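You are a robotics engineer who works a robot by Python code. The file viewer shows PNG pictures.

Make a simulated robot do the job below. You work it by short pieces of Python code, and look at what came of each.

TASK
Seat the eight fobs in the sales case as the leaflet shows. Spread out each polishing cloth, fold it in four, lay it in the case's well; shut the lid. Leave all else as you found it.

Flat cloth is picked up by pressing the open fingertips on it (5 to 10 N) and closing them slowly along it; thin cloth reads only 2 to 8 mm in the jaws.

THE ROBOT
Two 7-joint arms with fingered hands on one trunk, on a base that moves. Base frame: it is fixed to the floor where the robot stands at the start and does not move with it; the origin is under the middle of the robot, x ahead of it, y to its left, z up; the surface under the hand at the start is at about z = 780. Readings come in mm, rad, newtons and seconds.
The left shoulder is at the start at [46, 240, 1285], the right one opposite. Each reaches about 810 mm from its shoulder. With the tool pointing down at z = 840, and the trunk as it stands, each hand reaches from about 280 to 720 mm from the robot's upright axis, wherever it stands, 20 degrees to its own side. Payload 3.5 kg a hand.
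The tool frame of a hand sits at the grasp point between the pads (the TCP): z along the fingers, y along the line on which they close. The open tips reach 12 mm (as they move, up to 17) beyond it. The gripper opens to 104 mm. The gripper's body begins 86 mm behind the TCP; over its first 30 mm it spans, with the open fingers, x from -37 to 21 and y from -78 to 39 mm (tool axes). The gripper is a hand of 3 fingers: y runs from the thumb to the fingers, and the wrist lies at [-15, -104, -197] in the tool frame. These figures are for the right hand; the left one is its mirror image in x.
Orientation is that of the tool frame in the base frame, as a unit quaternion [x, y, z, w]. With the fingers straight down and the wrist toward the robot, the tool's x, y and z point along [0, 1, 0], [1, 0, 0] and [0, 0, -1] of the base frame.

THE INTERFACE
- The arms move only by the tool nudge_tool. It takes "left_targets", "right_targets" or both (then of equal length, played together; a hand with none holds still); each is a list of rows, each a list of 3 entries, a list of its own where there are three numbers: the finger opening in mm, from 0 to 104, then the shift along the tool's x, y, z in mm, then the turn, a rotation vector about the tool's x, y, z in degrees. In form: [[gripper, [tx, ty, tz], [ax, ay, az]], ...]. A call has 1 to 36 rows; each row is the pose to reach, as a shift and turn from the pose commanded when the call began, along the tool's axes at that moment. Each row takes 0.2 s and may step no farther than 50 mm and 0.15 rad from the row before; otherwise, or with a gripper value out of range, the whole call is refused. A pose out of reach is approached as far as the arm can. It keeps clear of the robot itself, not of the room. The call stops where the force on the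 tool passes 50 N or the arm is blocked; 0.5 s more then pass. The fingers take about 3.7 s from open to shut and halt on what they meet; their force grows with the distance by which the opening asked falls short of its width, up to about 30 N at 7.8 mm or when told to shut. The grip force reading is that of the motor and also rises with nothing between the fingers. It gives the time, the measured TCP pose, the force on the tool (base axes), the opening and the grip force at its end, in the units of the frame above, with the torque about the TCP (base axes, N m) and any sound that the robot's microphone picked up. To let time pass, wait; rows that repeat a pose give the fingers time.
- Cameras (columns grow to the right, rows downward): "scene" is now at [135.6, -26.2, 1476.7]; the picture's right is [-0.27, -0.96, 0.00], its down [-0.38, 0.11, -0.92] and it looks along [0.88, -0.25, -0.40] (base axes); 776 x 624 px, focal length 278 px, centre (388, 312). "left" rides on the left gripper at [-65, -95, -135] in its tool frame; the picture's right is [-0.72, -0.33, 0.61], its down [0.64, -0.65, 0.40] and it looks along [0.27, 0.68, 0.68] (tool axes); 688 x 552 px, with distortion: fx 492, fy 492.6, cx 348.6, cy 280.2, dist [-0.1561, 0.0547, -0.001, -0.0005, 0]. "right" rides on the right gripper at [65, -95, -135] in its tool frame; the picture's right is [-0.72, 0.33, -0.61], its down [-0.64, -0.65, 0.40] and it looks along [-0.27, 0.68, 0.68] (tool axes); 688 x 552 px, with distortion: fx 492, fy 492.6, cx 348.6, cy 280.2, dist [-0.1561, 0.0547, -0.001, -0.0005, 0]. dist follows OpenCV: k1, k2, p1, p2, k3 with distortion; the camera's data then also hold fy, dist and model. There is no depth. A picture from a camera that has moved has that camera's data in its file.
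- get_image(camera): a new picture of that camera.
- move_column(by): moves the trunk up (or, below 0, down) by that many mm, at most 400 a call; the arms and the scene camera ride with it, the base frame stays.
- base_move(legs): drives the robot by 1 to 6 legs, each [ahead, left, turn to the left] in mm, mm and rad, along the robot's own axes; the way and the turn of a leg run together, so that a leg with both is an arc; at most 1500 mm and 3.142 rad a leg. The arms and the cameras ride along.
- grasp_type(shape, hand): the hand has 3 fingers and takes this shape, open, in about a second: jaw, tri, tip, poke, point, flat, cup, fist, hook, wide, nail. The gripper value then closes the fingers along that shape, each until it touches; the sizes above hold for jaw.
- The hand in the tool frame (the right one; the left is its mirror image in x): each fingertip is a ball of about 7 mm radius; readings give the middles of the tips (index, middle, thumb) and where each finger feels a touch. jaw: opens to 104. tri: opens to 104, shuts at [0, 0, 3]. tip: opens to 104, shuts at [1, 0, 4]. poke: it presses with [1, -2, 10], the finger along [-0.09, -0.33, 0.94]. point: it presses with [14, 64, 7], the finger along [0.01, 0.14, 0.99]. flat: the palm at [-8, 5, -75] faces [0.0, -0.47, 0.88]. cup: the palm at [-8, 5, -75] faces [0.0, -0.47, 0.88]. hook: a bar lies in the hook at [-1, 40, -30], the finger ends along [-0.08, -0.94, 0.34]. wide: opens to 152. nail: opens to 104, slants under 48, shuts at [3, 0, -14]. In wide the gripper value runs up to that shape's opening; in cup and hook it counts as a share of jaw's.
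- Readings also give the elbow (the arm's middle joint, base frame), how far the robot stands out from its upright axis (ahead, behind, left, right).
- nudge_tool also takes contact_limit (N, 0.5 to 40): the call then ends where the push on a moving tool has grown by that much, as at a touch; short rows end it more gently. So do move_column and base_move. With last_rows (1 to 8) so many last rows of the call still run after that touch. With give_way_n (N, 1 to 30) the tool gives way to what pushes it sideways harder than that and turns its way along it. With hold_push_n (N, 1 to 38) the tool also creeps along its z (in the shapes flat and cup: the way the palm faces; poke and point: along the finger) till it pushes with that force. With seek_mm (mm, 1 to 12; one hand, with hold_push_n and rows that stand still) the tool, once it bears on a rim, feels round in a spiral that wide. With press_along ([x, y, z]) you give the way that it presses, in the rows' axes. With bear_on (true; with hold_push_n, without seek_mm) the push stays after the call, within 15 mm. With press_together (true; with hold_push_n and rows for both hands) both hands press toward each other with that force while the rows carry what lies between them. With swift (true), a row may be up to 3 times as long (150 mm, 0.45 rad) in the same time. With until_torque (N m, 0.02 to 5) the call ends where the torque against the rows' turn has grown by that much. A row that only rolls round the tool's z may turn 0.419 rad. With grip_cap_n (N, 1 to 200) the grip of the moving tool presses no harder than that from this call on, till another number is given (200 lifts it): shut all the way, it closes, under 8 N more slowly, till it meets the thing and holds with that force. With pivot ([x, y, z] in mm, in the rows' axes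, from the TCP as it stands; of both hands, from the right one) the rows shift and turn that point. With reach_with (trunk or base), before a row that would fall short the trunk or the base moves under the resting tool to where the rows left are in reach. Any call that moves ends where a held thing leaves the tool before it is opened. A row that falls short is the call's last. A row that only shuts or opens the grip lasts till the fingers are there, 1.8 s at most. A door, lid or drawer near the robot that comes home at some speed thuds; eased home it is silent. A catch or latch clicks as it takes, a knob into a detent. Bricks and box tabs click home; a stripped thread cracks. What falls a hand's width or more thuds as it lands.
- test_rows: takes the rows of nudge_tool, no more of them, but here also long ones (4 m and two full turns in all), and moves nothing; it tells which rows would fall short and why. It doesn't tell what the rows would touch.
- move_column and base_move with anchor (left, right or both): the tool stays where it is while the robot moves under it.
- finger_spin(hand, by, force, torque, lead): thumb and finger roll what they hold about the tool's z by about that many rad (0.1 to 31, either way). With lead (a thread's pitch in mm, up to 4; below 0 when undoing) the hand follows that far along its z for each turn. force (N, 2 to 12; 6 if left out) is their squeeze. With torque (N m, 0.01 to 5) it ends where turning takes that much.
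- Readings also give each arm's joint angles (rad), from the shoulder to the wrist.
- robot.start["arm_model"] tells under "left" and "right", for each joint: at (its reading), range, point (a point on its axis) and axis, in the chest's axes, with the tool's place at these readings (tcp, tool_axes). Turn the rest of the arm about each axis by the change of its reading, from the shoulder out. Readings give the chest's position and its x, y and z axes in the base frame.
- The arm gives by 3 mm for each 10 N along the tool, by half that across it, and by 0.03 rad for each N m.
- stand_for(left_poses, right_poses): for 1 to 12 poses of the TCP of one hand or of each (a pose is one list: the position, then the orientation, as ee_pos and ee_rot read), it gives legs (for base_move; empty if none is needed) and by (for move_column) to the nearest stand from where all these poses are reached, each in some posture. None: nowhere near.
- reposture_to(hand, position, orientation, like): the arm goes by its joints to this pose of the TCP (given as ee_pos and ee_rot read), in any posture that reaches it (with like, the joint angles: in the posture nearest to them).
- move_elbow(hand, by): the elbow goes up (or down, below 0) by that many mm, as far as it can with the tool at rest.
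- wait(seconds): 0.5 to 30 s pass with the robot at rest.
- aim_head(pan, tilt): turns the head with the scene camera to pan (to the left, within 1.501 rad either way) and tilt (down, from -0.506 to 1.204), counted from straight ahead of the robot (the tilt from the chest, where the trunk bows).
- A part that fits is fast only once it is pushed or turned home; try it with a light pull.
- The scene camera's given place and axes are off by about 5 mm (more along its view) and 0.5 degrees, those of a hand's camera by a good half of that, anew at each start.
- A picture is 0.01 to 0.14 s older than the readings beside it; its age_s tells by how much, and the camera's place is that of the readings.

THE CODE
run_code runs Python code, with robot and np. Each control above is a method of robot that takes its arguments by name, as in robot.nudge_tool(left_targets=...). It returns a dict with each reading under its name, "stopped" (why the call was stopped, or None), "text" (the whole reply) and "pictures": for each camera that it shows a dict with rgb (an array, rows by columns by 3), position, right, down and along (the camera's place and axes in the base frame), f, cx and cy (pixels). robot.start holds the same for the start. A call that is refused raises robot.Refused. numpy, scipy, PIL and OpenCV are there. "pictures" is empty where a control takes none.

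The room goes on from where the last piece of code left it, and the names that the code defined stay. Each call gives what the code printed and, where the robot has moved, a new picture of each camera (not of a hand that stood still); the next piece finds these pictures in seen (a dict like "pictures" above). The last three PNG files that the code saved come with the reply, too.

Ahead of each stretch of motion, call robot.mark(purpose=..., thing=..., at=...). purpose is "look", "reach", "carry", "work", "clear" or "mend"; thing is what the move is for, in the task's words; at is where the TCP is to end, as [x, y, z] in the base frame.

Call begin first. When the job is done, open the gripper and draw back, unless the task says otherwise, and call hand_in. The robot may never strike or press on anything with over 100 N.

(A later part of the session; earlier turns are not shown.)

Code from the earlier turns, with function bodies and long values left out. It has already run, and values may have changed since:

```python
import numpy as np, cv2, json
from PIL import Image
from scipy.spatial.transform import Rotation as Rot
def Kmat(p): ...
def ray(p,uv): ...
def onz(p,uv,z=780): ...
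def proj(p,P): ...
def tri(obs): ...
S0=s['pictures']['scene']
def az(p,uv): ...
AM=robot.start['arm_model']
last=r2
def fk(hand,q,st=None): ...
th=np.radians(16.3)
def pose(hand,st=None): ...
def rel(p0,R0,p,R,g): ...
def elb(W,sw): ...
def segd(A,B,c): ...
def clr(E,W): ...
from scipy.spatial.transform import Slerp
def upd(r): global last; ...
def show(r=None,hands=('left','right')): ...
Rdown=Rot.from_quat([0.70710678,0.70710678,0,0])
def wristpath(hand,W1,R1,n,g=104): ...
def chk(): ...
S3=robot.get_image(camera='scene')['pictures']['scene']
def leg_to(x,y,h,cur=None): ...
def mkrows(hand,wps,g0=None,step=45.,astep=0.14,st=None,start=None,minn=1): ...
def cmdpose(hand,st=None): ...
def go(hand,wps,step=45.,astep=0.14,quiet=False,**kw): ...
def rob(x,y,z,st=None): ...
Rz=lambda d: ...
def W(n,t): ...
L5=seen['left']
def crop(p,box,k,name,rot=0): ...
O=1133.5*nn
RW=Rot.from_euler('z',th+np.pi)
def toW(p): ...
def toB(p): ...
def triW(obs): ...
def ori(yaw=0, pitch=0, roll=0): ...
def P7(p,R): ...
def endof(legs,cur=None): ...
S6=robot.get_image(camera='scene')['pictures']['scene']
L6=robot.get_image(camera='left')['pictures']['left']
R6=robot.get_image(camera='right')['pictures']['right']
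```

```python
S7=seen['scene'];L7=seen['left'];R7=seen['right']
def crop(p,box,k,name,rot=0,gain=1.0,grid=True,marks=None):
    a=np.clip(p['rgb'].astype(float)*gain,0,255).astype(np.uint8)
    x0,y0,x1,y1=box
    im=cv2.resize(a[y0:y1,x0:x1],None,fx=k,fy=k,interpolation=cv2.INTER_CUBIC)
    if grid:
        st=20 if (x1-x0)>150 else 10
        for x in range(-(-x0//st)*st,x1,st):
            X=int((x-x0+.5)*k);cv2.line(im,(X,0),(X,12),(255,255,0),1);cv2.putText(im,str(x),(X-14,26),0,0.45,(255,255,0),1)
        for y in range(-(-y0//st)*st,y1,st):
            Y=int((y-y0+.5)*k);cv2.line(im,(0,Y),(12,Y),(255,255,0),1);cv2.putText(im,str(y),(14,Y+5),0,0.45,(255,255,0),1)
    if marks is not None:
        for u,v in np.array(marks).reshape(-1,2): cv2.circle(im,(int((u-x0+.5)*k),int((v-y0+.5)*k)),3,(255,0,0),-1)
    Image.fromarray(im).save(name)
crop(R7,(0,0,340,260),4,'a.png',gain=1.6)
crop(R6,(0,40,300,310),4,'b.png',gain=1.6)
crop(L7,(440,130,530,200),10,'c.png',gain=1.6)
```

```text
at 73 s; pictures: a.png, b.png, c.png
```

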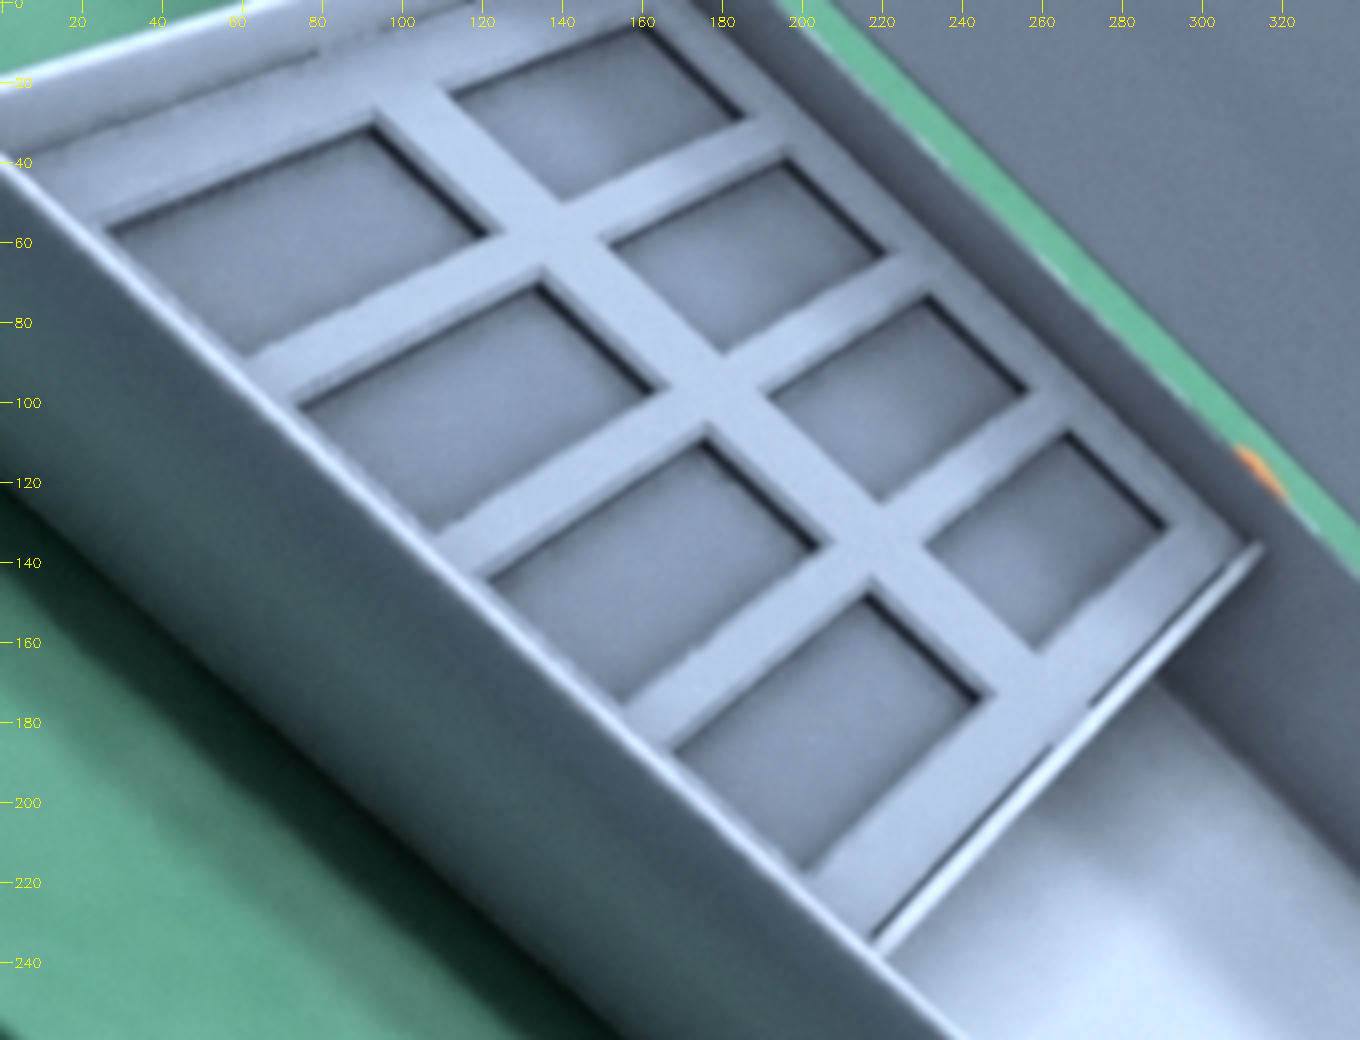

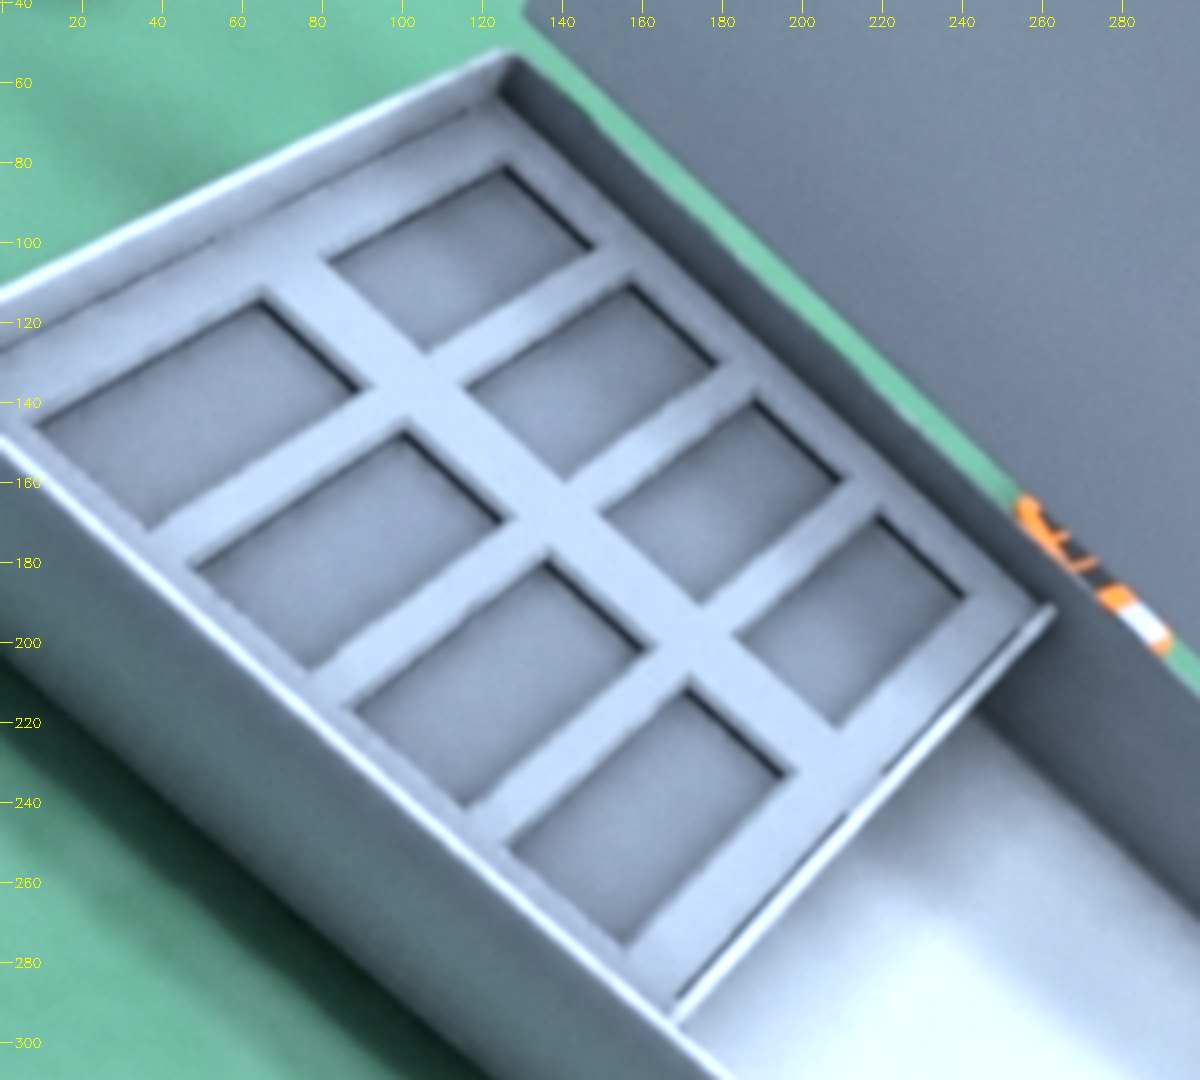

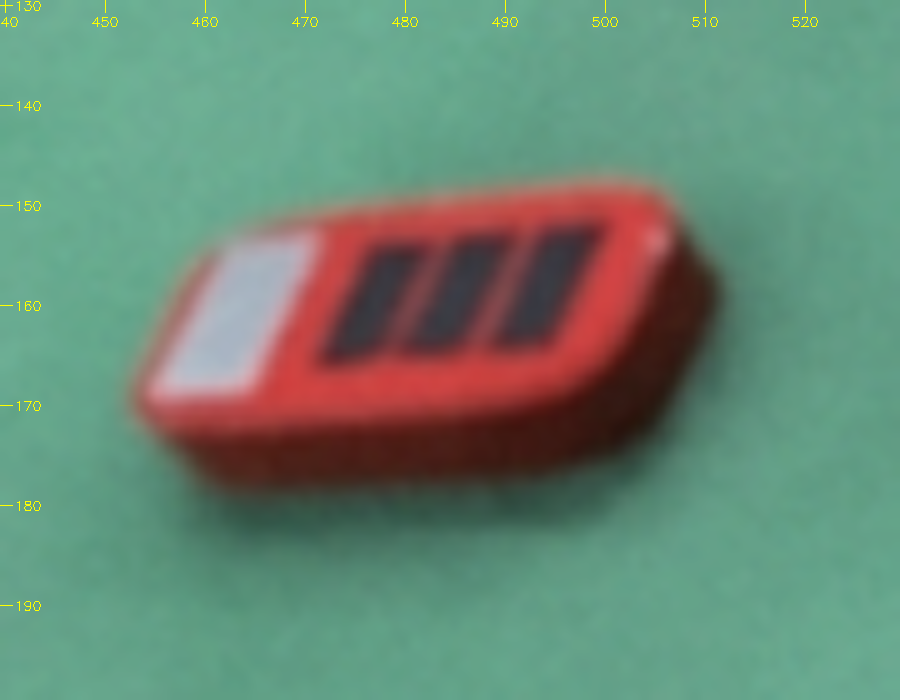

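```python
c7=dict(f1fl=(374,108),f1fr=(501,230),f2fl=(541,265),f2fr=(668,391),f3fl=(706,421),f3fr=(835,543),f4fl=(870,576),f4fr=(996,693),f4nr=(803,876),b1nl=(441,90),b1nr=(566,203),b1fr=(761,114),b2nl=(597,238),b2nr=(724,355),b2fr=(900,250),b3nl=(757,390),b3nr=(882,505),b3fr=(1040,388),b4nl=(913,540),b4nr=(1038,656),b4fr=(1181,525),div=(1262,543))
c6=dict(f1fl=(264,285),f1fr=(374,386),f2fl=(407,417),f2fr=(516,517),f3fl=(550,547),f3fr=(657,646),f4fl=(690,674),f4fr=(797,771),f4nr=(624,950),b1nl=(320,258),b1nr=(427,354),b1fr=(605,243),b2nl=(457,385),b2nr=(565,482),b2fr=(729,361),b3nl=(594,510),b3nr=(701,606),b3fr=(853,477),b4nl=(730,635),b4nr=(836,730),b4fr=(976,593),div=(1054,606))
def un(uv,box,k): return np.array(uv,float)/k-0.5+np.array(box[:2])
for k in c7: print(k,triW([(R7,un(c7[k],(0,0),4)),(R6,un(c6[k],(0,40),4))]))
print('rimFR',triW([(R6,(331,431)),(R7,(378,385))]))
print('red',triW([(L6,(528,218)),(L7,(481.5,159.5))]))
print(toW(onz(L7,[un(u,(440,130),10) for u in [(135,400),(220,240),(668,190),(590,385),(320,232),(255,392)]],800)))
```

```text
f1fl (array([182.4, 454.3, 842.9]), [0.3, 0.3])
f1fr (array([183.1, 415.7, 841.5]), [0.5, 0.5])
f2fl (array([180.6, 402.7, 844.3]), [0.4, 0.4])
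f2fr (array([184.9, 364.8, 838.4]), [0.1, 0.1])
f3fl (array([180.8, 351.9, 843.6]), [0.6, 0.6])
f3fr (array([180. , 312.2, 843.8]), [0.0, 0.0])
f4fl (array([181.2, 301.1, 842.6]), [0.3, 0.3])
f4fr (array([179.2, 261.4, 844.6]), [0.1, 0.1])
f4nr (array([102.8, 262.9, 839.4]), [0.7, 0.7])
b1nl (array([203.5, 453.2, 842. ]), [0.1, 0.1])
b1nr (array([201.7, 413.6, 844.5]), [0.1, 0.1])
b1fr (array([282.2, 413.5, 843.5]), [0.3, 0.3])
b2nl (array([201. , 402.5, 843.9]), [0.4, 0.4])
b2nr (array([201. , 362.9, 844.2]), [0.2, 0.2])
b2fr (array([280.2, 362.4, 844.3]), [0.0, 0.0])
b3nl (array([202.2, 352.3, 842.3]), [0.1, 0.1])
b3nr (array([201.1, 312.4, 843.7]), [0.0, 0.0])
b3fr (array([281.5, 311.4, 842.6]), [0.1, 0.1])
b4nl (array([202.2, 301.5, 841.5]), [0.2, 0.2])
b4nr (array([201.2, 261.1, 842.7]), [0.3, 0.3])
b4fr (array([278.8, 259.3, 844.5]), [0.4, 0.4])
div (array([295.6, 239.4, 847.4]), [0.2, 0.2])
rimFR (array([106.8,  15.4, 820.3]), [16.2, 16.2])
red (array([278. , 626. , 799.7]), [0.7, 0.7])
[[301.9 659.9 800. ]
 [316.8 638.8 800. ]
 [261.6 597.8 800. ]
 [242.5 620.1 800. ]
 [303.1 629.3 800. ]
 [285.8 648.4 800. ]]
at 73 s; pictures: none, as the robot has not moved
```

```python
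def fkJ(hand,q,st):
    m=AM[hand];T=np.eye(4);pts=[];axs=[]
    for i in range(7):
        a=np.array(m['axis'][i],float);a/=np.linalg.norm(a);p=np.array(m['point'][i],float)
        pts.append(T[:3,:3]@p+T[:3,3]);axs.append(T[:3,:3]@a)
        Rm=cv2.Rodrigues(a*(q[i]-m['at'][i]))[0];A=np.eye(4);A[:3,:3]=Rm;A[:3,3]=p-Rm@p
        T=T@A
    C=np.array(st['chest axes']).T;c=np.array(st['chest position'])
    pts=np.array(pts)@C.T+c;axs=np.array(axs)@C.T
    tcp=C@(T[:3,:3]@np.array(m['tcp'])+T[:3,3])+c;Rt=C@T[:3,:3]@np.array(m['tool_axes']).T
    J=np.vstack([np.cross(axs,tcp-pts).T/300,axs.T])
    return pts,tcp,Rt,J
def ikstep(hand,q,p,R,st,it=12):
    q=np.array(q,float);lo,hi=np.array(AM[hand]['range']).T
    for _ in range(it):
        pts,tcp,Rt,J=fkJ(hand,q,st)
        e=np.r_[(p-tcp)/300,(R*Rot.from_matrix(Rt).inv()).as_rotvec()]
        if np.linalg.norm(e)<1e-3: break
        w=np.ones(7)
        for _2 in range(3):
            Jw=J*w;dq=w*(Jw.T@np.linalg.solve(Jw@Jw.T+1e-3*np.eye(6),e))
            bad=((q+dq>hi-0.03)&(dq>0))|((q+dq<lo+0.03)&(dq<0))
            if not bad.any(): break
            w[bad]=0.02
        q=np.clip(q+dq*min(1,0.3/(np.abs(dq).max()+1e-9)),lo+0.01,hi-0.01)
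    return q,pts,np.linalg.norm(e[:3])*300,np.linalg.norm(e[3:])
def fake(X,Y,hdg,z=None):
    z=last['chest position'][2] if z is None else z
    d=1286.8-z;pit=0.072+0.089*d/119.5;fw=28+30*d/119.5
    Rb=RW*Rz(hdg);C=(Rb*Rot.from_euler('y',pit)).as_matrix()
    b=toB([X,Y,0])
    return {'chest axes':C.T,'chest position':b+Rb.apply([fw,0,z]),'robot x, y, heading':[b[0],b[1],th+np.pi+np.radians(hdg)]}
def sim(hand,wps,st=None,q=None,pr=True):
    st=st or last;q=np.array(last[hand+'_joint angles'] if q is None else q)
    _,p,Rt,_=fkJ(hand,q,st);R=Rot.from_matrix(Rt);out=[]
    for w in wps:
        p1,R1=np.array(w[0]),w[1] if w[1] is not None else R
        n=int(max(1,np.linalg.norm(p1-p)/30,(R.inv()*R1).magnitude()/0.1));sl=Slerp([0,1],Rot.concatenate([R,R1]))
        for k in range(1,n+1):
            q,pts,ep,er=ikstep(hand,q,p+(p1-p)*k/n,sl(k/n),st);out.append((toW(pts),toW(p+(p1-p)*k/n),RW.inv()*sl(k/n)))
        p,R=p1,R1
        if pr: print('  tcp',toW(p).round(),'q',np.round(q,2).tolist(),'E',toW(pts[3]).round(),'W',toW(pts[5]).round(),'err %.0f %.2f'%(ep,er))
    return q,out
st=fake(-260,330,0)
q,_=sim('left',[(toB([278,626,900]),ori(-55)),(toB([278,626,792]),None),(toB([278,626,910]),None),(toB([241,331,900]),ori(-90)),(toB([241,331,850]),None)],st)
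st=fake(-210,80,12)
q,_=sim('right',[(toB([200,-132,950]),ori(60)),(toB([375,-132,900]),ori(115)),(toB([375,-132,792]),None),(toB([230,-80,930]),ori(100)),(toB([241,382,920]),ori(90)),(toB([241,382,850]),None)],st)
crop(S3,(420,400,700,580),5,'a.png',gain=1.3)
crop(S0,(150,400,430,600),5,'b.png',gain=1.3)
print(toW(S3['position']),toW(S0['position']))
```

```text
tcp [278. 626. 900.] q [0.79, 0.74, -0.3, 1.61, 1.27, -1.49, -0.62] E [-26. 768. 996.] W [ 230.  720. 1097.] err 0 0.00
  tcp [278. 626. 792.] q [0.64, 0.67, -0.33, 1.45, 1.21, -1.28, -0.81] E [-46. 751. 962.] W [230. 720. 989.] err 0 0.00
  tcp [278. 626. 910.] q [0.81, 0.75, -0.29, 1.62, 1.28, -1.51, -0.6] E [-23. 769. 999.] W [ 230.  720. 1107.] err 0 0.00
  tcp [241. 331. 900.] q [1.04, 0.18, -0.72, 1.5, 1.17, -1.55, -0.67] E [ 62. 606. 989.] W [ 256.  435. 1097.] err 0 0.00
  tcp [241. 331. 850.] q [0.96, 0.18, -0.75, 1.45, 1.13, -1.46, -0.76] E [ 48. 607. 971.] W [ 256.  435. 1047.] err 0 0.00
  tcp [ 200. -132.  950.] q [0.22, 1.9, -0.32, 2.49, -1.7, 0.53, -2.99] E [  -2. -417. 1254.] W [ 147. -208. 1143.] err 17 0.06
  tcp [ 375. -132.  900.] q [-0.96, 2.56, 0.11, 1.15, -2.85, -1.21, -2.33] E [ 185. -250. 1248.] W [ 414. -257. 1087.] err 18 0.12
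  tcp [ 375. -132.  792.] q [-1.14, 2.56, 0.18, 1.16, -2.85, -1.02, -2.43] E [ 197. -246. 1204.] W [ 398. -245. 1009.] err 28 0.11
  tcp [230. -80. 930.] q [-0.47, 2.56, -0.01, 2.05, -2.85, -0.6, -2.13] E [ 118. -267. 1350.] W [ 263. -181. 1127.] err 0 0.00
  tcp [241. 382. 920.] q [-1.14, 2.56, 1.21, 1.91, -1.72, 0.42, -2.86] E [ 200. -226. 1225.] W [ 254.   40. 1156.] err 209 0.33
  tcp [241. 382. 850.] q [-1.14, 2.56, 1.19, 1.96, -1.99, 0.47, -2.63] E [ 200. -229. 1219.] W [ 266.   15. 1098.] err 236 0.35
[1014.2  -42.6 1472.5] [1010.7   63.2 1476.7]
at 73 s; pictures: a.png, b.png
```

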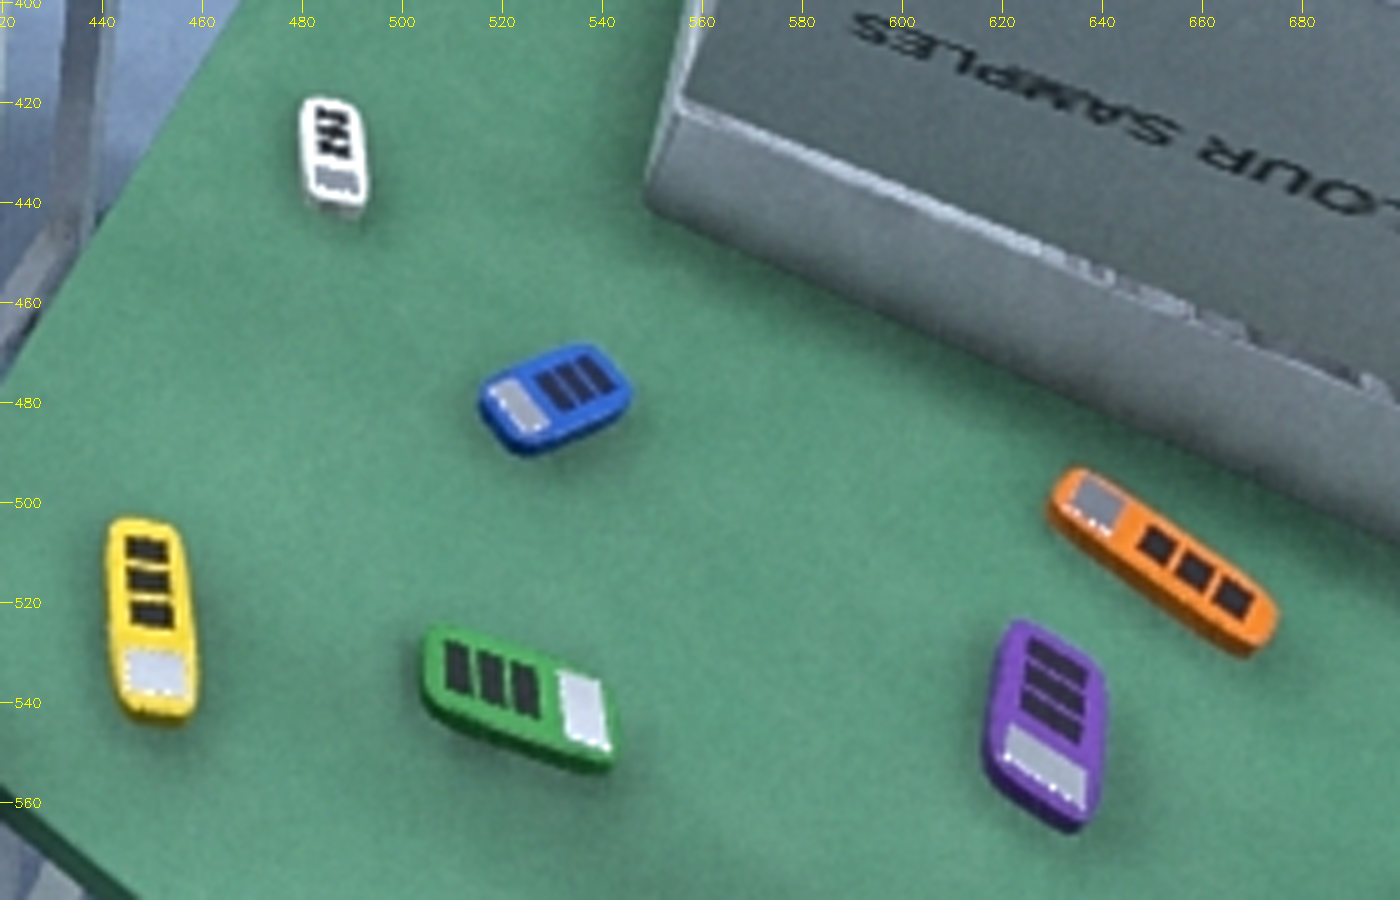

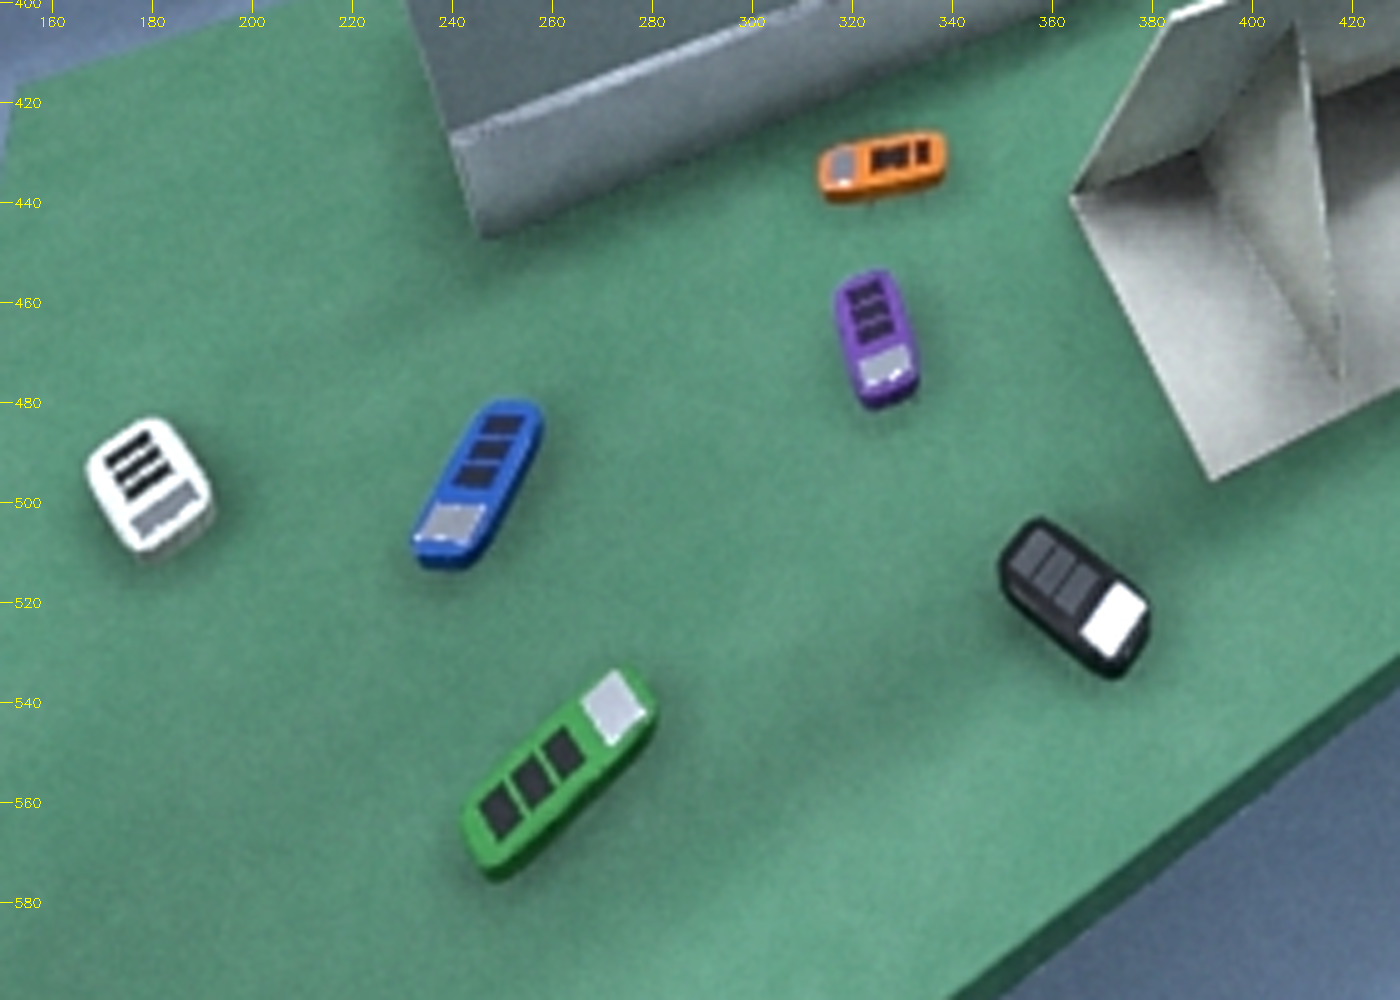

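```python
def fobdir(p,a,b,z=797):
    A,B=toW(onz(p,[a,b],z));d=B-A;return ((A+B)/2).round(),round(np.degrees(np.arctan2(d[1],d[0]))),round(np.linalg.norm(d))
for k,(a,b) in dict(white=((328,100),(340,203)),blue=((615,365),(500,420)),yellow=((143,520),(160,714)),green=((425,655),(615,722)),orange=((1265,630),(1063,485)),purple=((1060,635),(1040,795))).items():
    print(k,fobdir(S3,un(a,(420,400),5),un(b,(420,400),5)))
for k,(a,b) in dict(white=((118,437),(175,525)),blue=((512,402),(440,552)),green=((475,845),(640,685)),orange=((945,150),(820,168)),purple=((860,273),(890,392)),black=((1018,535),(1132,645))).items():
    print(k,fobdir(S0,un(a,(150,400),5),un(b,(150,400),5)))
st=fake(-210,80,12)
qr=[0.8,0.76,-0.18,2.2,0.9,-1.7,0.2]
q,_=sim('right',[(toB([200,-132,950]),ori(60)),(toB([375,-132,900]),ori(125)),(toB([375,-132,792]),None),(toB([230,-80,930]),ori(100)),(toB([241,382,920]),ori(90)),(toB([241,382,850]),None)],st,q=qr)
```

```text
white (array([ 362., -146.,  797.]), 23, 77)
blue (array([445.,  -7., 797.]), -33, 76)
yellow (array([ 655., -132.,  797.]), 29, 76)
green (array([593.,   5., 797.]), 106, 73)
orange (array([370., 230., 797.]), -112, 72)
purple (array([475., 186., 797.]), -8, 76)
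white (array([ 363., -133.,  797.]), 21, 72)
blue (array([446.,   4., 797.]), -33, 73)
green (array([594.,  18., 797.]), 109, 71)
orange (array([365., 243., 797.]), -111, 76)
purple (array([474., 197., 797.]), -8, 78)
black (array([647., 227., 797.]), 18, 72)
  tcp [ 200. -132.  950.] q [0.13, 0.87, 0.36, 2.41, 1.39, -1.63, -0.2] E [ -14. -367.  977.] W [ 161. -230. 1147.] err 0 0.00
  tcp [ 375. -132.  900.] q [1.19, 0.64, -0.59, 0.97, 1.5, -1.97, -1.73] E [ 174. -254. 1055.] W [ 447. -209. 1097.] err 0 0.00
  tcp [ 375. -132.  792.] q [1.11, 0.55, -0.65, 0.72, 1.41, -1.78, -1.98] E [ 171. -231. 1028.] W [ 447. -209.  989.] err 0 0.00
  tcp [230. -80. 930.] q [0.64, 0.94, -0.29, 2.05, 1.66, -1.6, -0.79] E [  72. -350. 1013.] W [ 263. -180. 1127.] err 0 0.00
  tcp [241. 382. 920.] q [1.27, -0.32, -0.92, 0.97, 0.94, -1.27, -0.36] E [ 143.   29. 1054.] W [ 256.  278. 1117.] err 0 0.00
  tcp [241. 382. 850.] q [1.16, -0.33, -0.97, 0.87, 0.91, -1.13, -0.45] E [ 129.   29. 1029.] W [ 256.  278. 1047.] err 0 0.00
at 73 s; pictures: none, as the robot has not moved
```

```python
def baseW(st=None):
    b=(st or last)['robot x, y, heading'];p=toW([b[0],b[1],0]);return np.array([p[0],p[1],np.degrees((b[2]-th)%(2*np.pi)-np.pi)])
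def legW(X,Y,hdg,cur=None):
    # one constant-twist leg to the given work-frame stand
    p=toB([X,Y,0]);dx,dy,t=leg_to(p[0],p[1],th+np.pi+np.radians(hdg),cur)
    if abs(t)<1e-4: return [dx,dy,t]
    A=np.array([[np.sin(t),-(1-np.cos(t))],[1-np.cos(t),np.sin(t)]])/t
    a,l=np.linalg.solve(A,[dx,dy]);return [float(a),float(l),float(t)]
def drive(X,Y,hdg,**kw):
    r=upd(robot.base_move(legs=[legW(X,Y,hdg)],**kw));show(hands=[]);print('base W',baseW());return r
def pW(hand,st=None):
    p,R=pose(hand,st);Rw=RW.inv()*R*Rdown.inv();e=Rw.as_euler('ZYX',degrees=True);return np.r_[toW(p),e[0],-e[1],e[2]]
def mark(purpose,thing,atW): robot.mark(purpose=purpose,thing=thing,at=[float(x) for x in toB(atW)])
tp=rob(430,-300,1060);tR=ori(45)
q,pts,ep,er=ikstep('right',[0.5,0.8,-0.1,2.3,1.2,-1.7,0.0],tp,tR,last,it=60);print(q.round(2).tolist(),ep,er,toW(pts))
robot.mark(purpose="reach",thing="white fob (right wrist set for it)",at=list(map(float,tp)))
upd(robot.reposture_to(hand='right',position=list(map(float,tp)),orientation=list(map(float,tR.as_quat())),like=list(map(float,q))));show(hands=['right'])
mark('reach','red fob',[278,626,880])
drive(-260,330,0)
print(pW('left'),pW('right'))
```

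```text
[0.85, 0.9, 0.0, 2.12, 1.46, -1.85, -0.01] 0.00239645961090046 5.919900168710217e-06 [[-494.1  273.9 1164.1]
 [-492.3  207.  1164.1]
 [-454.4  137.3 1120.5]
 [-343.9  -24.7 1037.3]
 [-283.3   -6.1 1106.2]
 [-200.9   72.9 1257.3]
 [-177.6   96.3 1213.4]]
t 77.7 stopped None | base [1766.0, 53.5, -2.827] chest [1710.4, 34.5, 1166.8]
right [1264.6, 206.4, 1060.1] [0.968, -0.25, 0.0, 0.002] F [-0.3, -0.3, -0.1] gap 103.6 gf 0.1 q [0.848, 0.922, -0.003, 2.124, 1.475, -1.822, -0.005] el [1413.0, 444.0, 1041.0]
t 80.2 stopped None | base [1429.1, 71.9, -2.848] chest [1371.4, 55.7, 1166.8]
base W [-258.3  332.1    0.5]
[ 208.8  608.3 1034.7    0.9    9.8   -0. ] [ 176.1   34.6 1059.9   43.7    0.2    0.1]
at 80 s; pictures: scene, right, left
```

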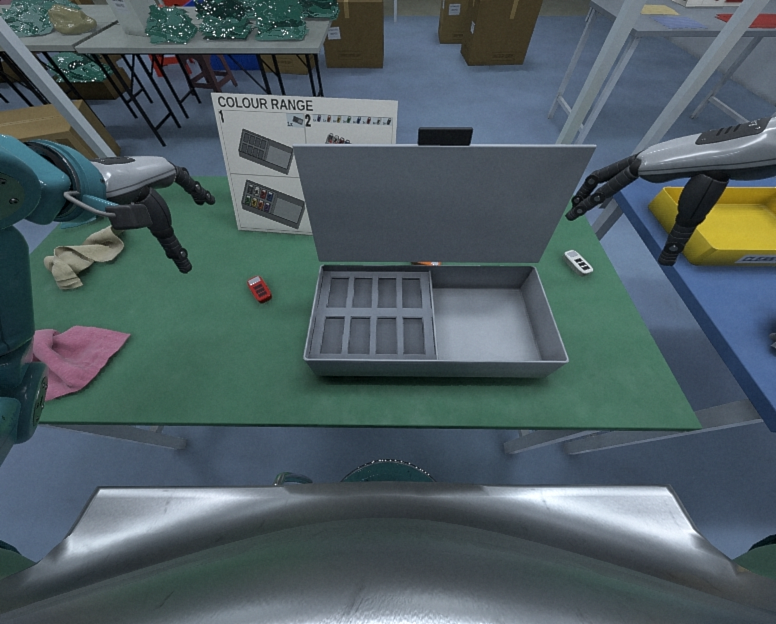

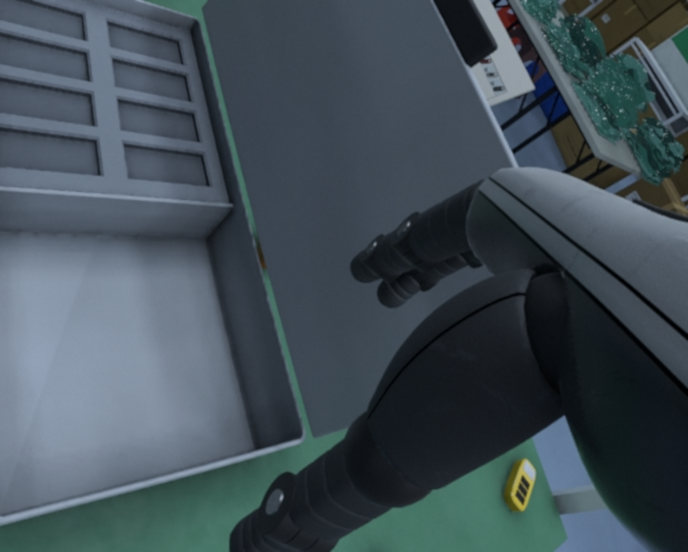

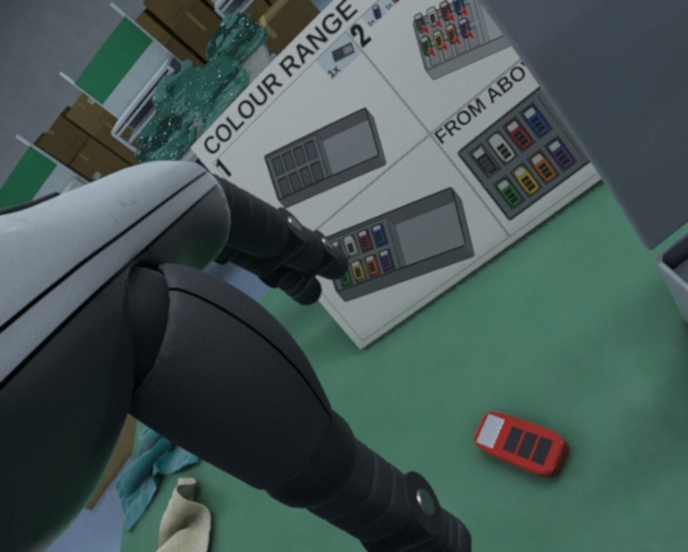

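```python
S8=seen['scene'];L8=seen['left'];R8=seen['right']
crop(L8,(400,0,620,230),5,'a.png',gain=1.5,grid=False)
print('red',triW([(L6,(528,218)),(L7,(481.5,159.5)),(L8,(520.5,441))]))
print(fobdir(L8,(562,455),(479,427),800))
mark('reach','red fob',[280,626,845])
go('left',[(toB([280,626,900]),ori(-55),56),(toB([280,626,845]),None,56,30)])
print(pW('left'),last['left_fingertips'])
```

```text
red (array([281.4, 626.1, 797.4]), [1.1, 0.4, 0.8])
(array([282., 628., 800.]), 39, 75)
t 82.7 stopped None | base [1428.6, 72.0, -2.848] chest [1371.5, 55.8, 1167.6]
left [994.9, -361.7, 844.7] [-0.433, 0.901, -0.001, 0.0] F [-0.4, 0.2, -0.5] gap 54.9 gf 0.0 q [0.723, 0.737, -0.368, 1.545, 1.26, -1.351, -0.693] el [1338.9, -409.0, 984.0]
  >> left joints allow a turn about the tool's z of: [2.269, -4.189]
[280.1 626.4 844.7 -55.   -0.1   0. ] [[-5.7, 34.8, 4.1], [11.2, 35.4, 4.0], [0.3, -36.1, 3.4]]
at 83 s; pictures: scene, left, a.png
```

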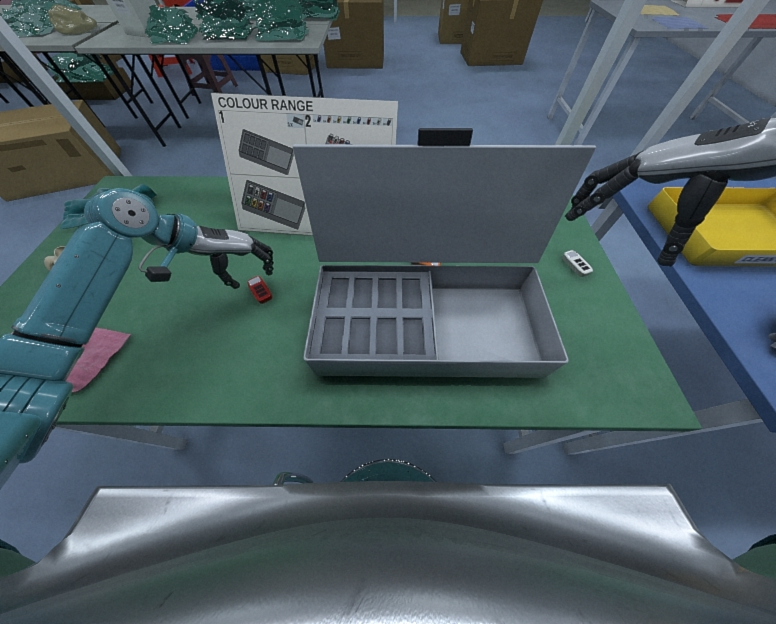

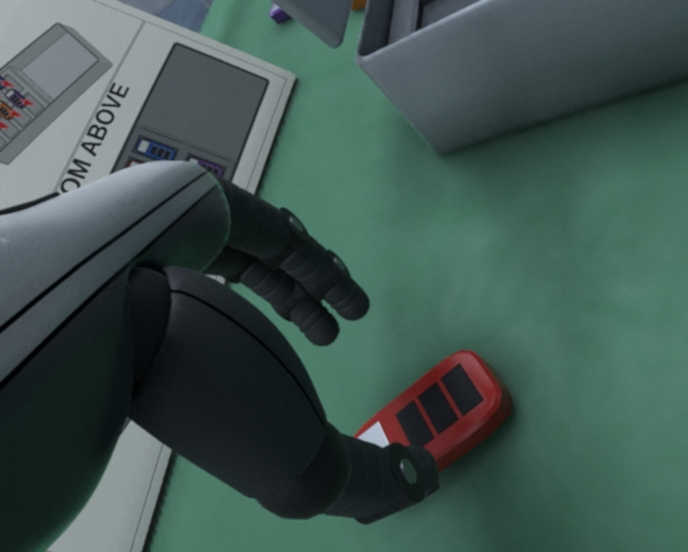

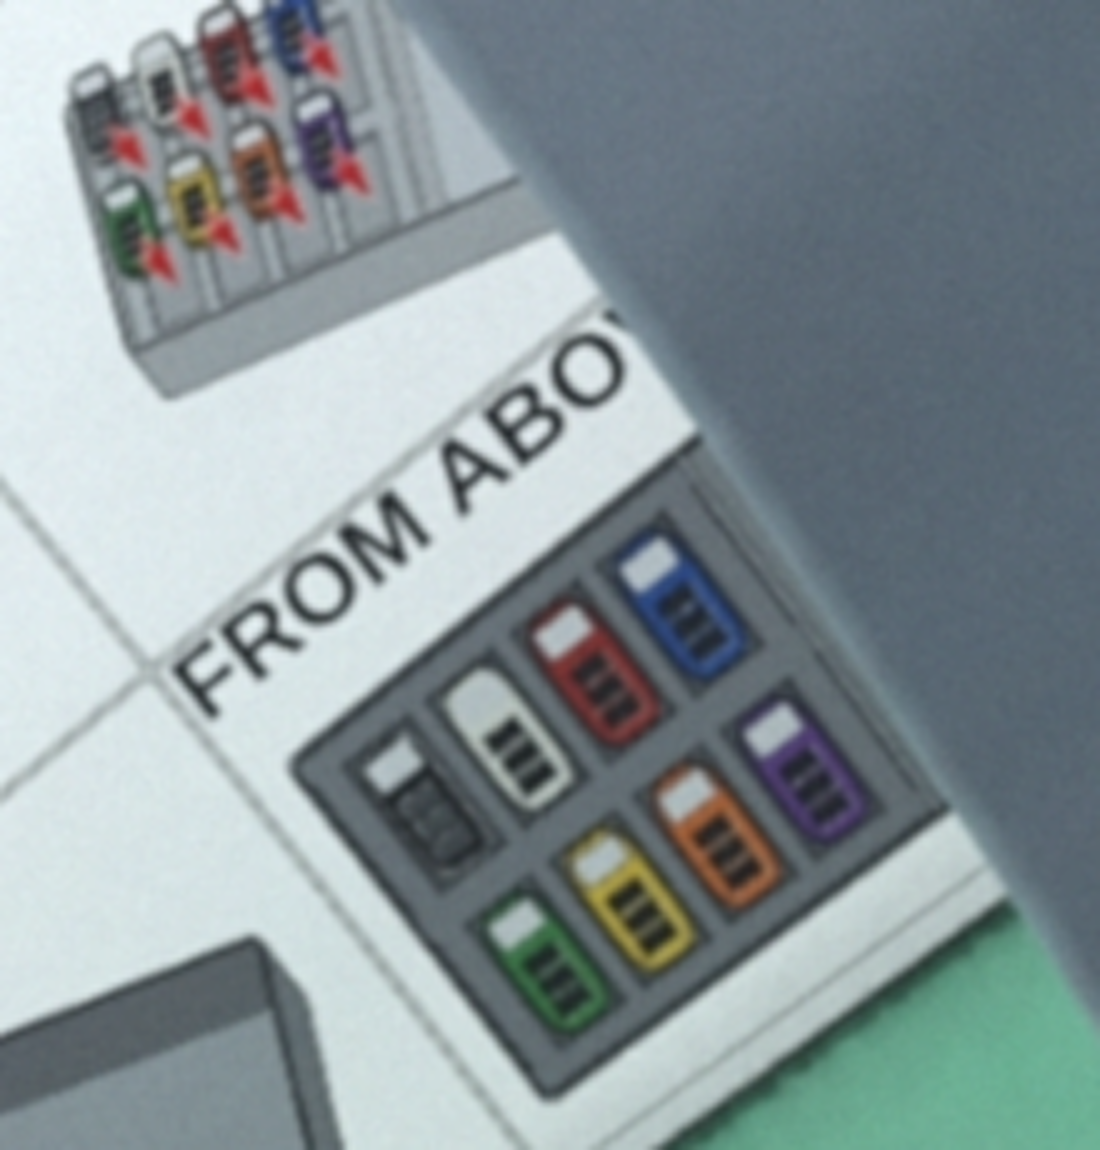

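```python
L9=seen['left'];st9=last
def ortho(p,cx,cy,z,half=60,k=6,yaw=0,gain=1.5,grid=True,halfy=None):
    hy=halfy or half
    a=np.arange(-half,half,1/k)+.5/k;b=np.arange(-hy,hy,1/k)+.5/k
    U,V=np.meshgrid(-a,-b,indexing='ij')   # up = +X, left = +Y
    c,s_=np.cos(np.radians(yaw)),np.sin(np.radians(yaw))
    P=np.stack([cx+c*U-s_*V,cy+s_*U+c*V,np.full_like(U,z)],-1).reshape(-1,3)
    uv=fproj(p,toB(P)).reshape(U.shape+(2,)).astype(np.float32)
    im=cv2.remap(np.clip(p['rgb']*float(gain),0,255).astype(np.uint8),uv[...,0],uv[...,1],cv2.INTER_CUBIC)
    if grid:
        st=10 if half<=70 else (20 if half<=160 else 50)
        ox,oy=(cx,cy) if yaw==0 else (0,0)
        for x in range(int(np.ceil((ox-half)/st)*st),int(ox+half),st):
            r=int((ox+half-x)*k);cv2.line(im,(0,r),(10,r),(255,255,0),1);cv2.putText(im,str(x),(12,r+4),0,0.4,(255,255,0),1)
            for y in range(int(np.ceil((oy-hy)/st)*st),int(oy+hy),st): cv2.circle(im,(int((oy+hy-y)*k),r),1,(255,255,0),-1)
        for y in range(int(np.ceil((oy-hy)/st)*st),int(oy+hy),st):
            c_=int((oy+hy-y)*k);cv2.line(im,(c_,0),(c_,10),(255,255,0),1);cv2.putText(im,str(y),(c_-12,22),0,0.4,(255,255,0),1)
    return im
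def fproj(p,P):
    P=np.array(P,float).reshape(-1,3)-p['position'];zc=P@p['along'];x=P@p['right']/zc;y=P@p['down']/zc
    d=p.get('dist');r2=x*x+y*y
    if d is not None:
        f=1+d[0]*r2+d[1]*r2*r2;x,y=x*f+2*d[2]*x*y+d[3]*(r2+2*x*x),y*f+d[2]*(r2+2*y*y)+2*d[3]*x*y
    uv=np.stack([p['f']*x+p['cx'],p.get('fy',p['f'])*y+p['cy']],1);uv[zc<=1]=-1000
    return uv
def save(ims,name='a.png'): Image.fromarray(np.hstack(ims) if isinstance(ims,list) else ims).save(name)
save([ortho(L8,281,626,798,50,7,yaw=37),ortho(L9,281,626,798,50,7,yaw=37)])
def tips(hand,st=None):
    st=st or last;p,R=pose(hand,st);return p+R.apply(st[hand+'_fingertips'])
print(fproj(L9,tips('left')))
crop(L9,(280,250,400,370),8,'b.png',gain=3,marks=fproj(L9,tips('left')))
```

```text
[[349.5 302.4]
 [319.5 327. ]
 [408.5 466.7]]
at 83 s; pictures: a.png, b.png
```

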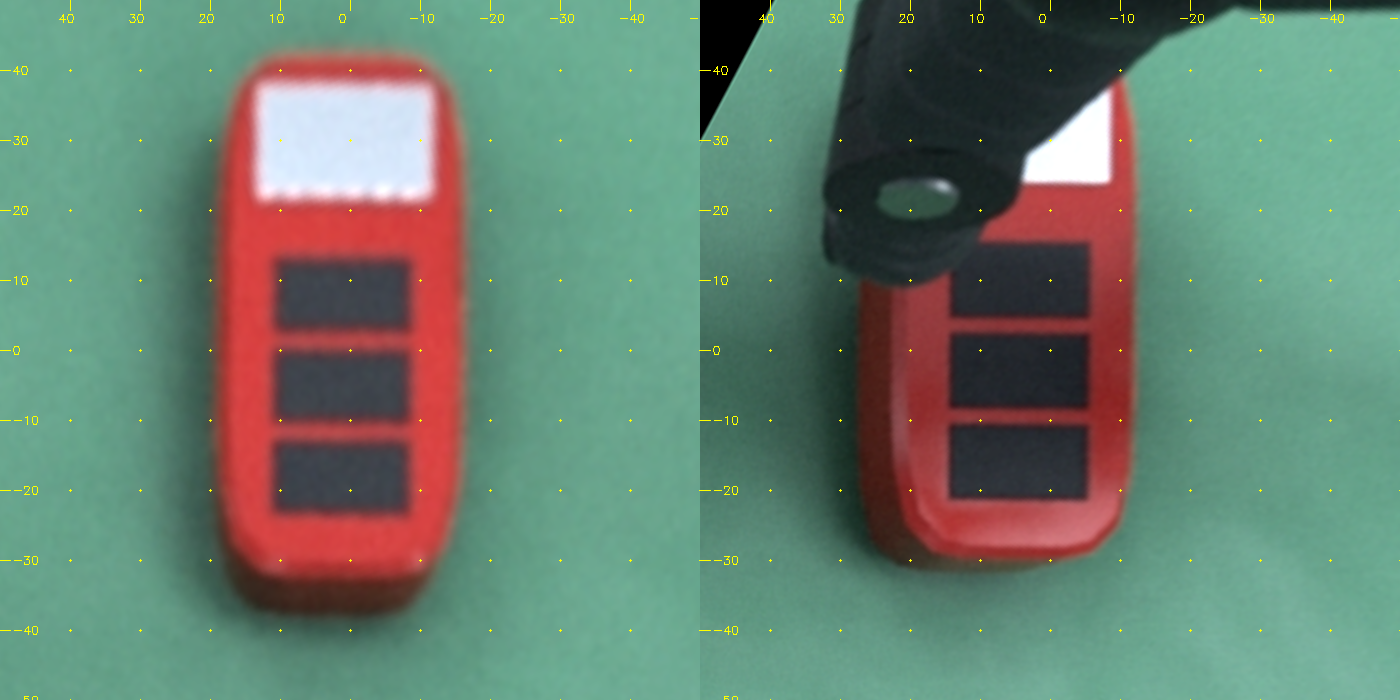

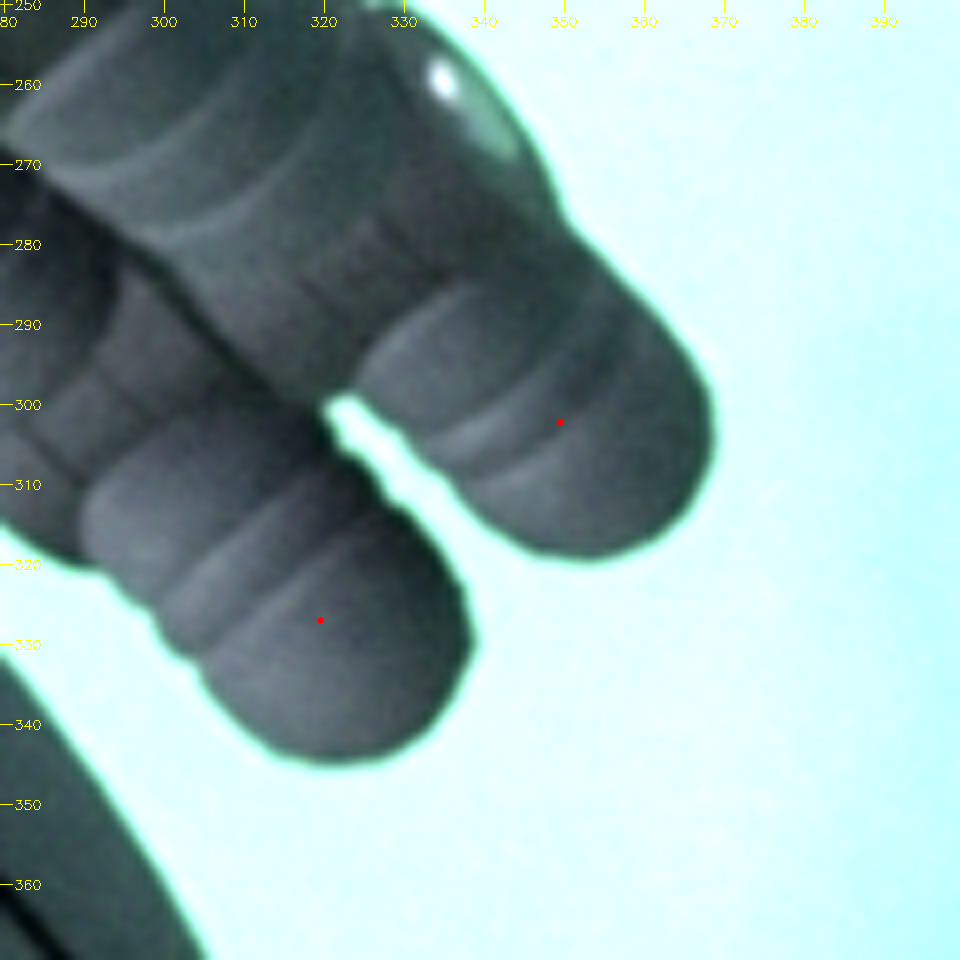

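```python
from scipy.optimize import minimize, least_squares
from scipy.ndimage import map_coordinates
def rect_edges(cx,hx,hy,cy=0,n=8):
    P=[];N=[]
    for s_ in (1,-1):
        for t in np.linspace(-0.8,0.8,n): P.append((cx+s_*hx,cy+t*hy));N.append((s_,0))
        for t in np.linspace(-0.8,0.8,max(3,int(n*hx/hy))): P.append((cx+t*hx,cy+s_*hy));N.append((0,s_))
    return np.array(P),np.array(N,float)
_b=[rect_edges(c,5.2,10) for c in (3,-10,-23)]
FB=(np.vstack([x[0] for x in _b]),np.vstack([x[1] for x in _b]));FS=rect_edges(24.7,8.2,12.7,n=10)
def samp(img,uv): return np.stack([map_coordinates(img[...,c],[uv[:,1],uv[:,0]],order=1,mode='nearest') for c in range(3)],1)
RWm=RW.as_matrix()
def fobscore(p,img,x,y,z,yaw,d=1.0):
    c,s_=np.cos(np.radians(yaw)),np.sin(np.radians(yaw));M=np.array([[c,-s_],[s_,c]]);sc=0
    for (P,N),w in ((FB,1.0),(FS,0.7)):
        Q=np.vstack([P-N*d,P+N*d])@M.T+[x,y];Q=np.c_[Q,np.full(len(Q),z)]@RWm.T+O
        v=samp(img,fproj(p,Q));n=len(P);sc+=w*np.linalg.norm((v[:n]-v[n:]).mean(0))**0.7
    return sc
def fitfob(p,x,y,yaw,z,rng=8,yr=9):
    img=np.sqrt(cv2.GaussianBlur(p['rgb'].astype(np.float32),(0,0),0.7))
    c=[]
    for dx in np.arange(-rng,rng+.1,2):
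        for dy in np.arange(-rng,rng+.1,2):
            for da in np.arange(-yr,yr+.1,4.5): c.append((fobscore(p,img,x+dx,y+dy,z,yaw+da,1.4),x+dx,y+dy,yaw+da))
    c.sort(reverse=True);best=None
    for c0 in c[:3]:
        x0=np.array(c0[1:]);r=minimize(lambda v:-fobscore(p,img,v[0],v[1],z,v[2],0.8),x0,method='Nelder-Mead',options=dict(xatol=0.03,fatol=1e-4,initial_simplex=np.vstack([x0,x0+np.eye(3)*[1,1,2]])))
        if best is None or r.fun<best.fun: best=r
    return best.x,-best.fun
obs=[]
for nm,p in (('L6',L6),('L7',L7),('L8',L8),('L9',L9)):
    v,sc=fitfob(p,282,629,37,797);print(nm,v,round(sc,1),toW(p['position']));obs.append((p,fproj(p,toB([v[0],v[1],797]))[0]))
print(triW(obs),triW(obs[2:]),triW(obs[:3]))
```

```text
L6 [285.4 628.8  36.9] 1.9 [-229.5  663.2 1270.5]
L7 [285.3 628.8  37.1] 1.8 [-229.5  663.1 1151.5]
L8 [284.8 630.   36.4] 3.8 [  93.7  542.3 1150.7]
L9 [284.7 633.4  36.5] 3.8 [173.2 667.3 979. ]
(array([285.6, 630.2, 796.2]), [1.5, 1.6, 0.3, 3.0]) (array([289.1, 631.9, 789.4]), [0.2, 0.2]) (array([283.8, 629.1, 798.4]), [0.3, 0.4, 0.6])
at 83 s; pictures: none, as the robot has not moved
```

```python
def tiles(items,k=8,h=20,name='a.png',gain=1.6,cols=5):
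    out=[]
    for p,(u,v) in items:
        a=np.clip(p['rgb']*float(gain),0,255).astype(np.uint8)
        M=np.array([[1/k,0,u-h],[0,1/k,v-h]],float)
        im=cv2.warpAffine(a,M,(2*h*k,2*h*k),flags=cv2.INTER_CUBIC|cv2.WARP_INVERSE_MAP)
        c=h*k
        for d in (-1,1):
            cv2.line(im,(c+d*6,c),(c+d*20,c),(255,0,0),1);cv2.line(im,(c,c+d*6),(c,c+d*20),(255,0,0),1)
        cv2.putText(im,'%.1f,%.1f'%(u,v),(4,14),0,0.45,(255,255,0),1);out.append(im)
    while len(out)%cols: out.append(np.zeros_like(out[0]))
    Image.fromarray(np.vstack([np.hstack(out[i:i+cols]) for i in range(0,len(out),cols)])).save(name)
tiles([(L6,(597,103)),(L7,(555,27)),(L8,(658,258)),(L9,(359,59)),(L6,(420,204)),(L7,(377,160)),(L8,(361,349)),(L6,(591,96)),(L8,(651,250)),(L9,(337,48)),(L6,(616,146)),(L7,(583,80)),(L9,(441,155)),(L8,(510,219)),(L9,(177,42))],k=7)
```

```text
at 83 s; pictures: a.png
```

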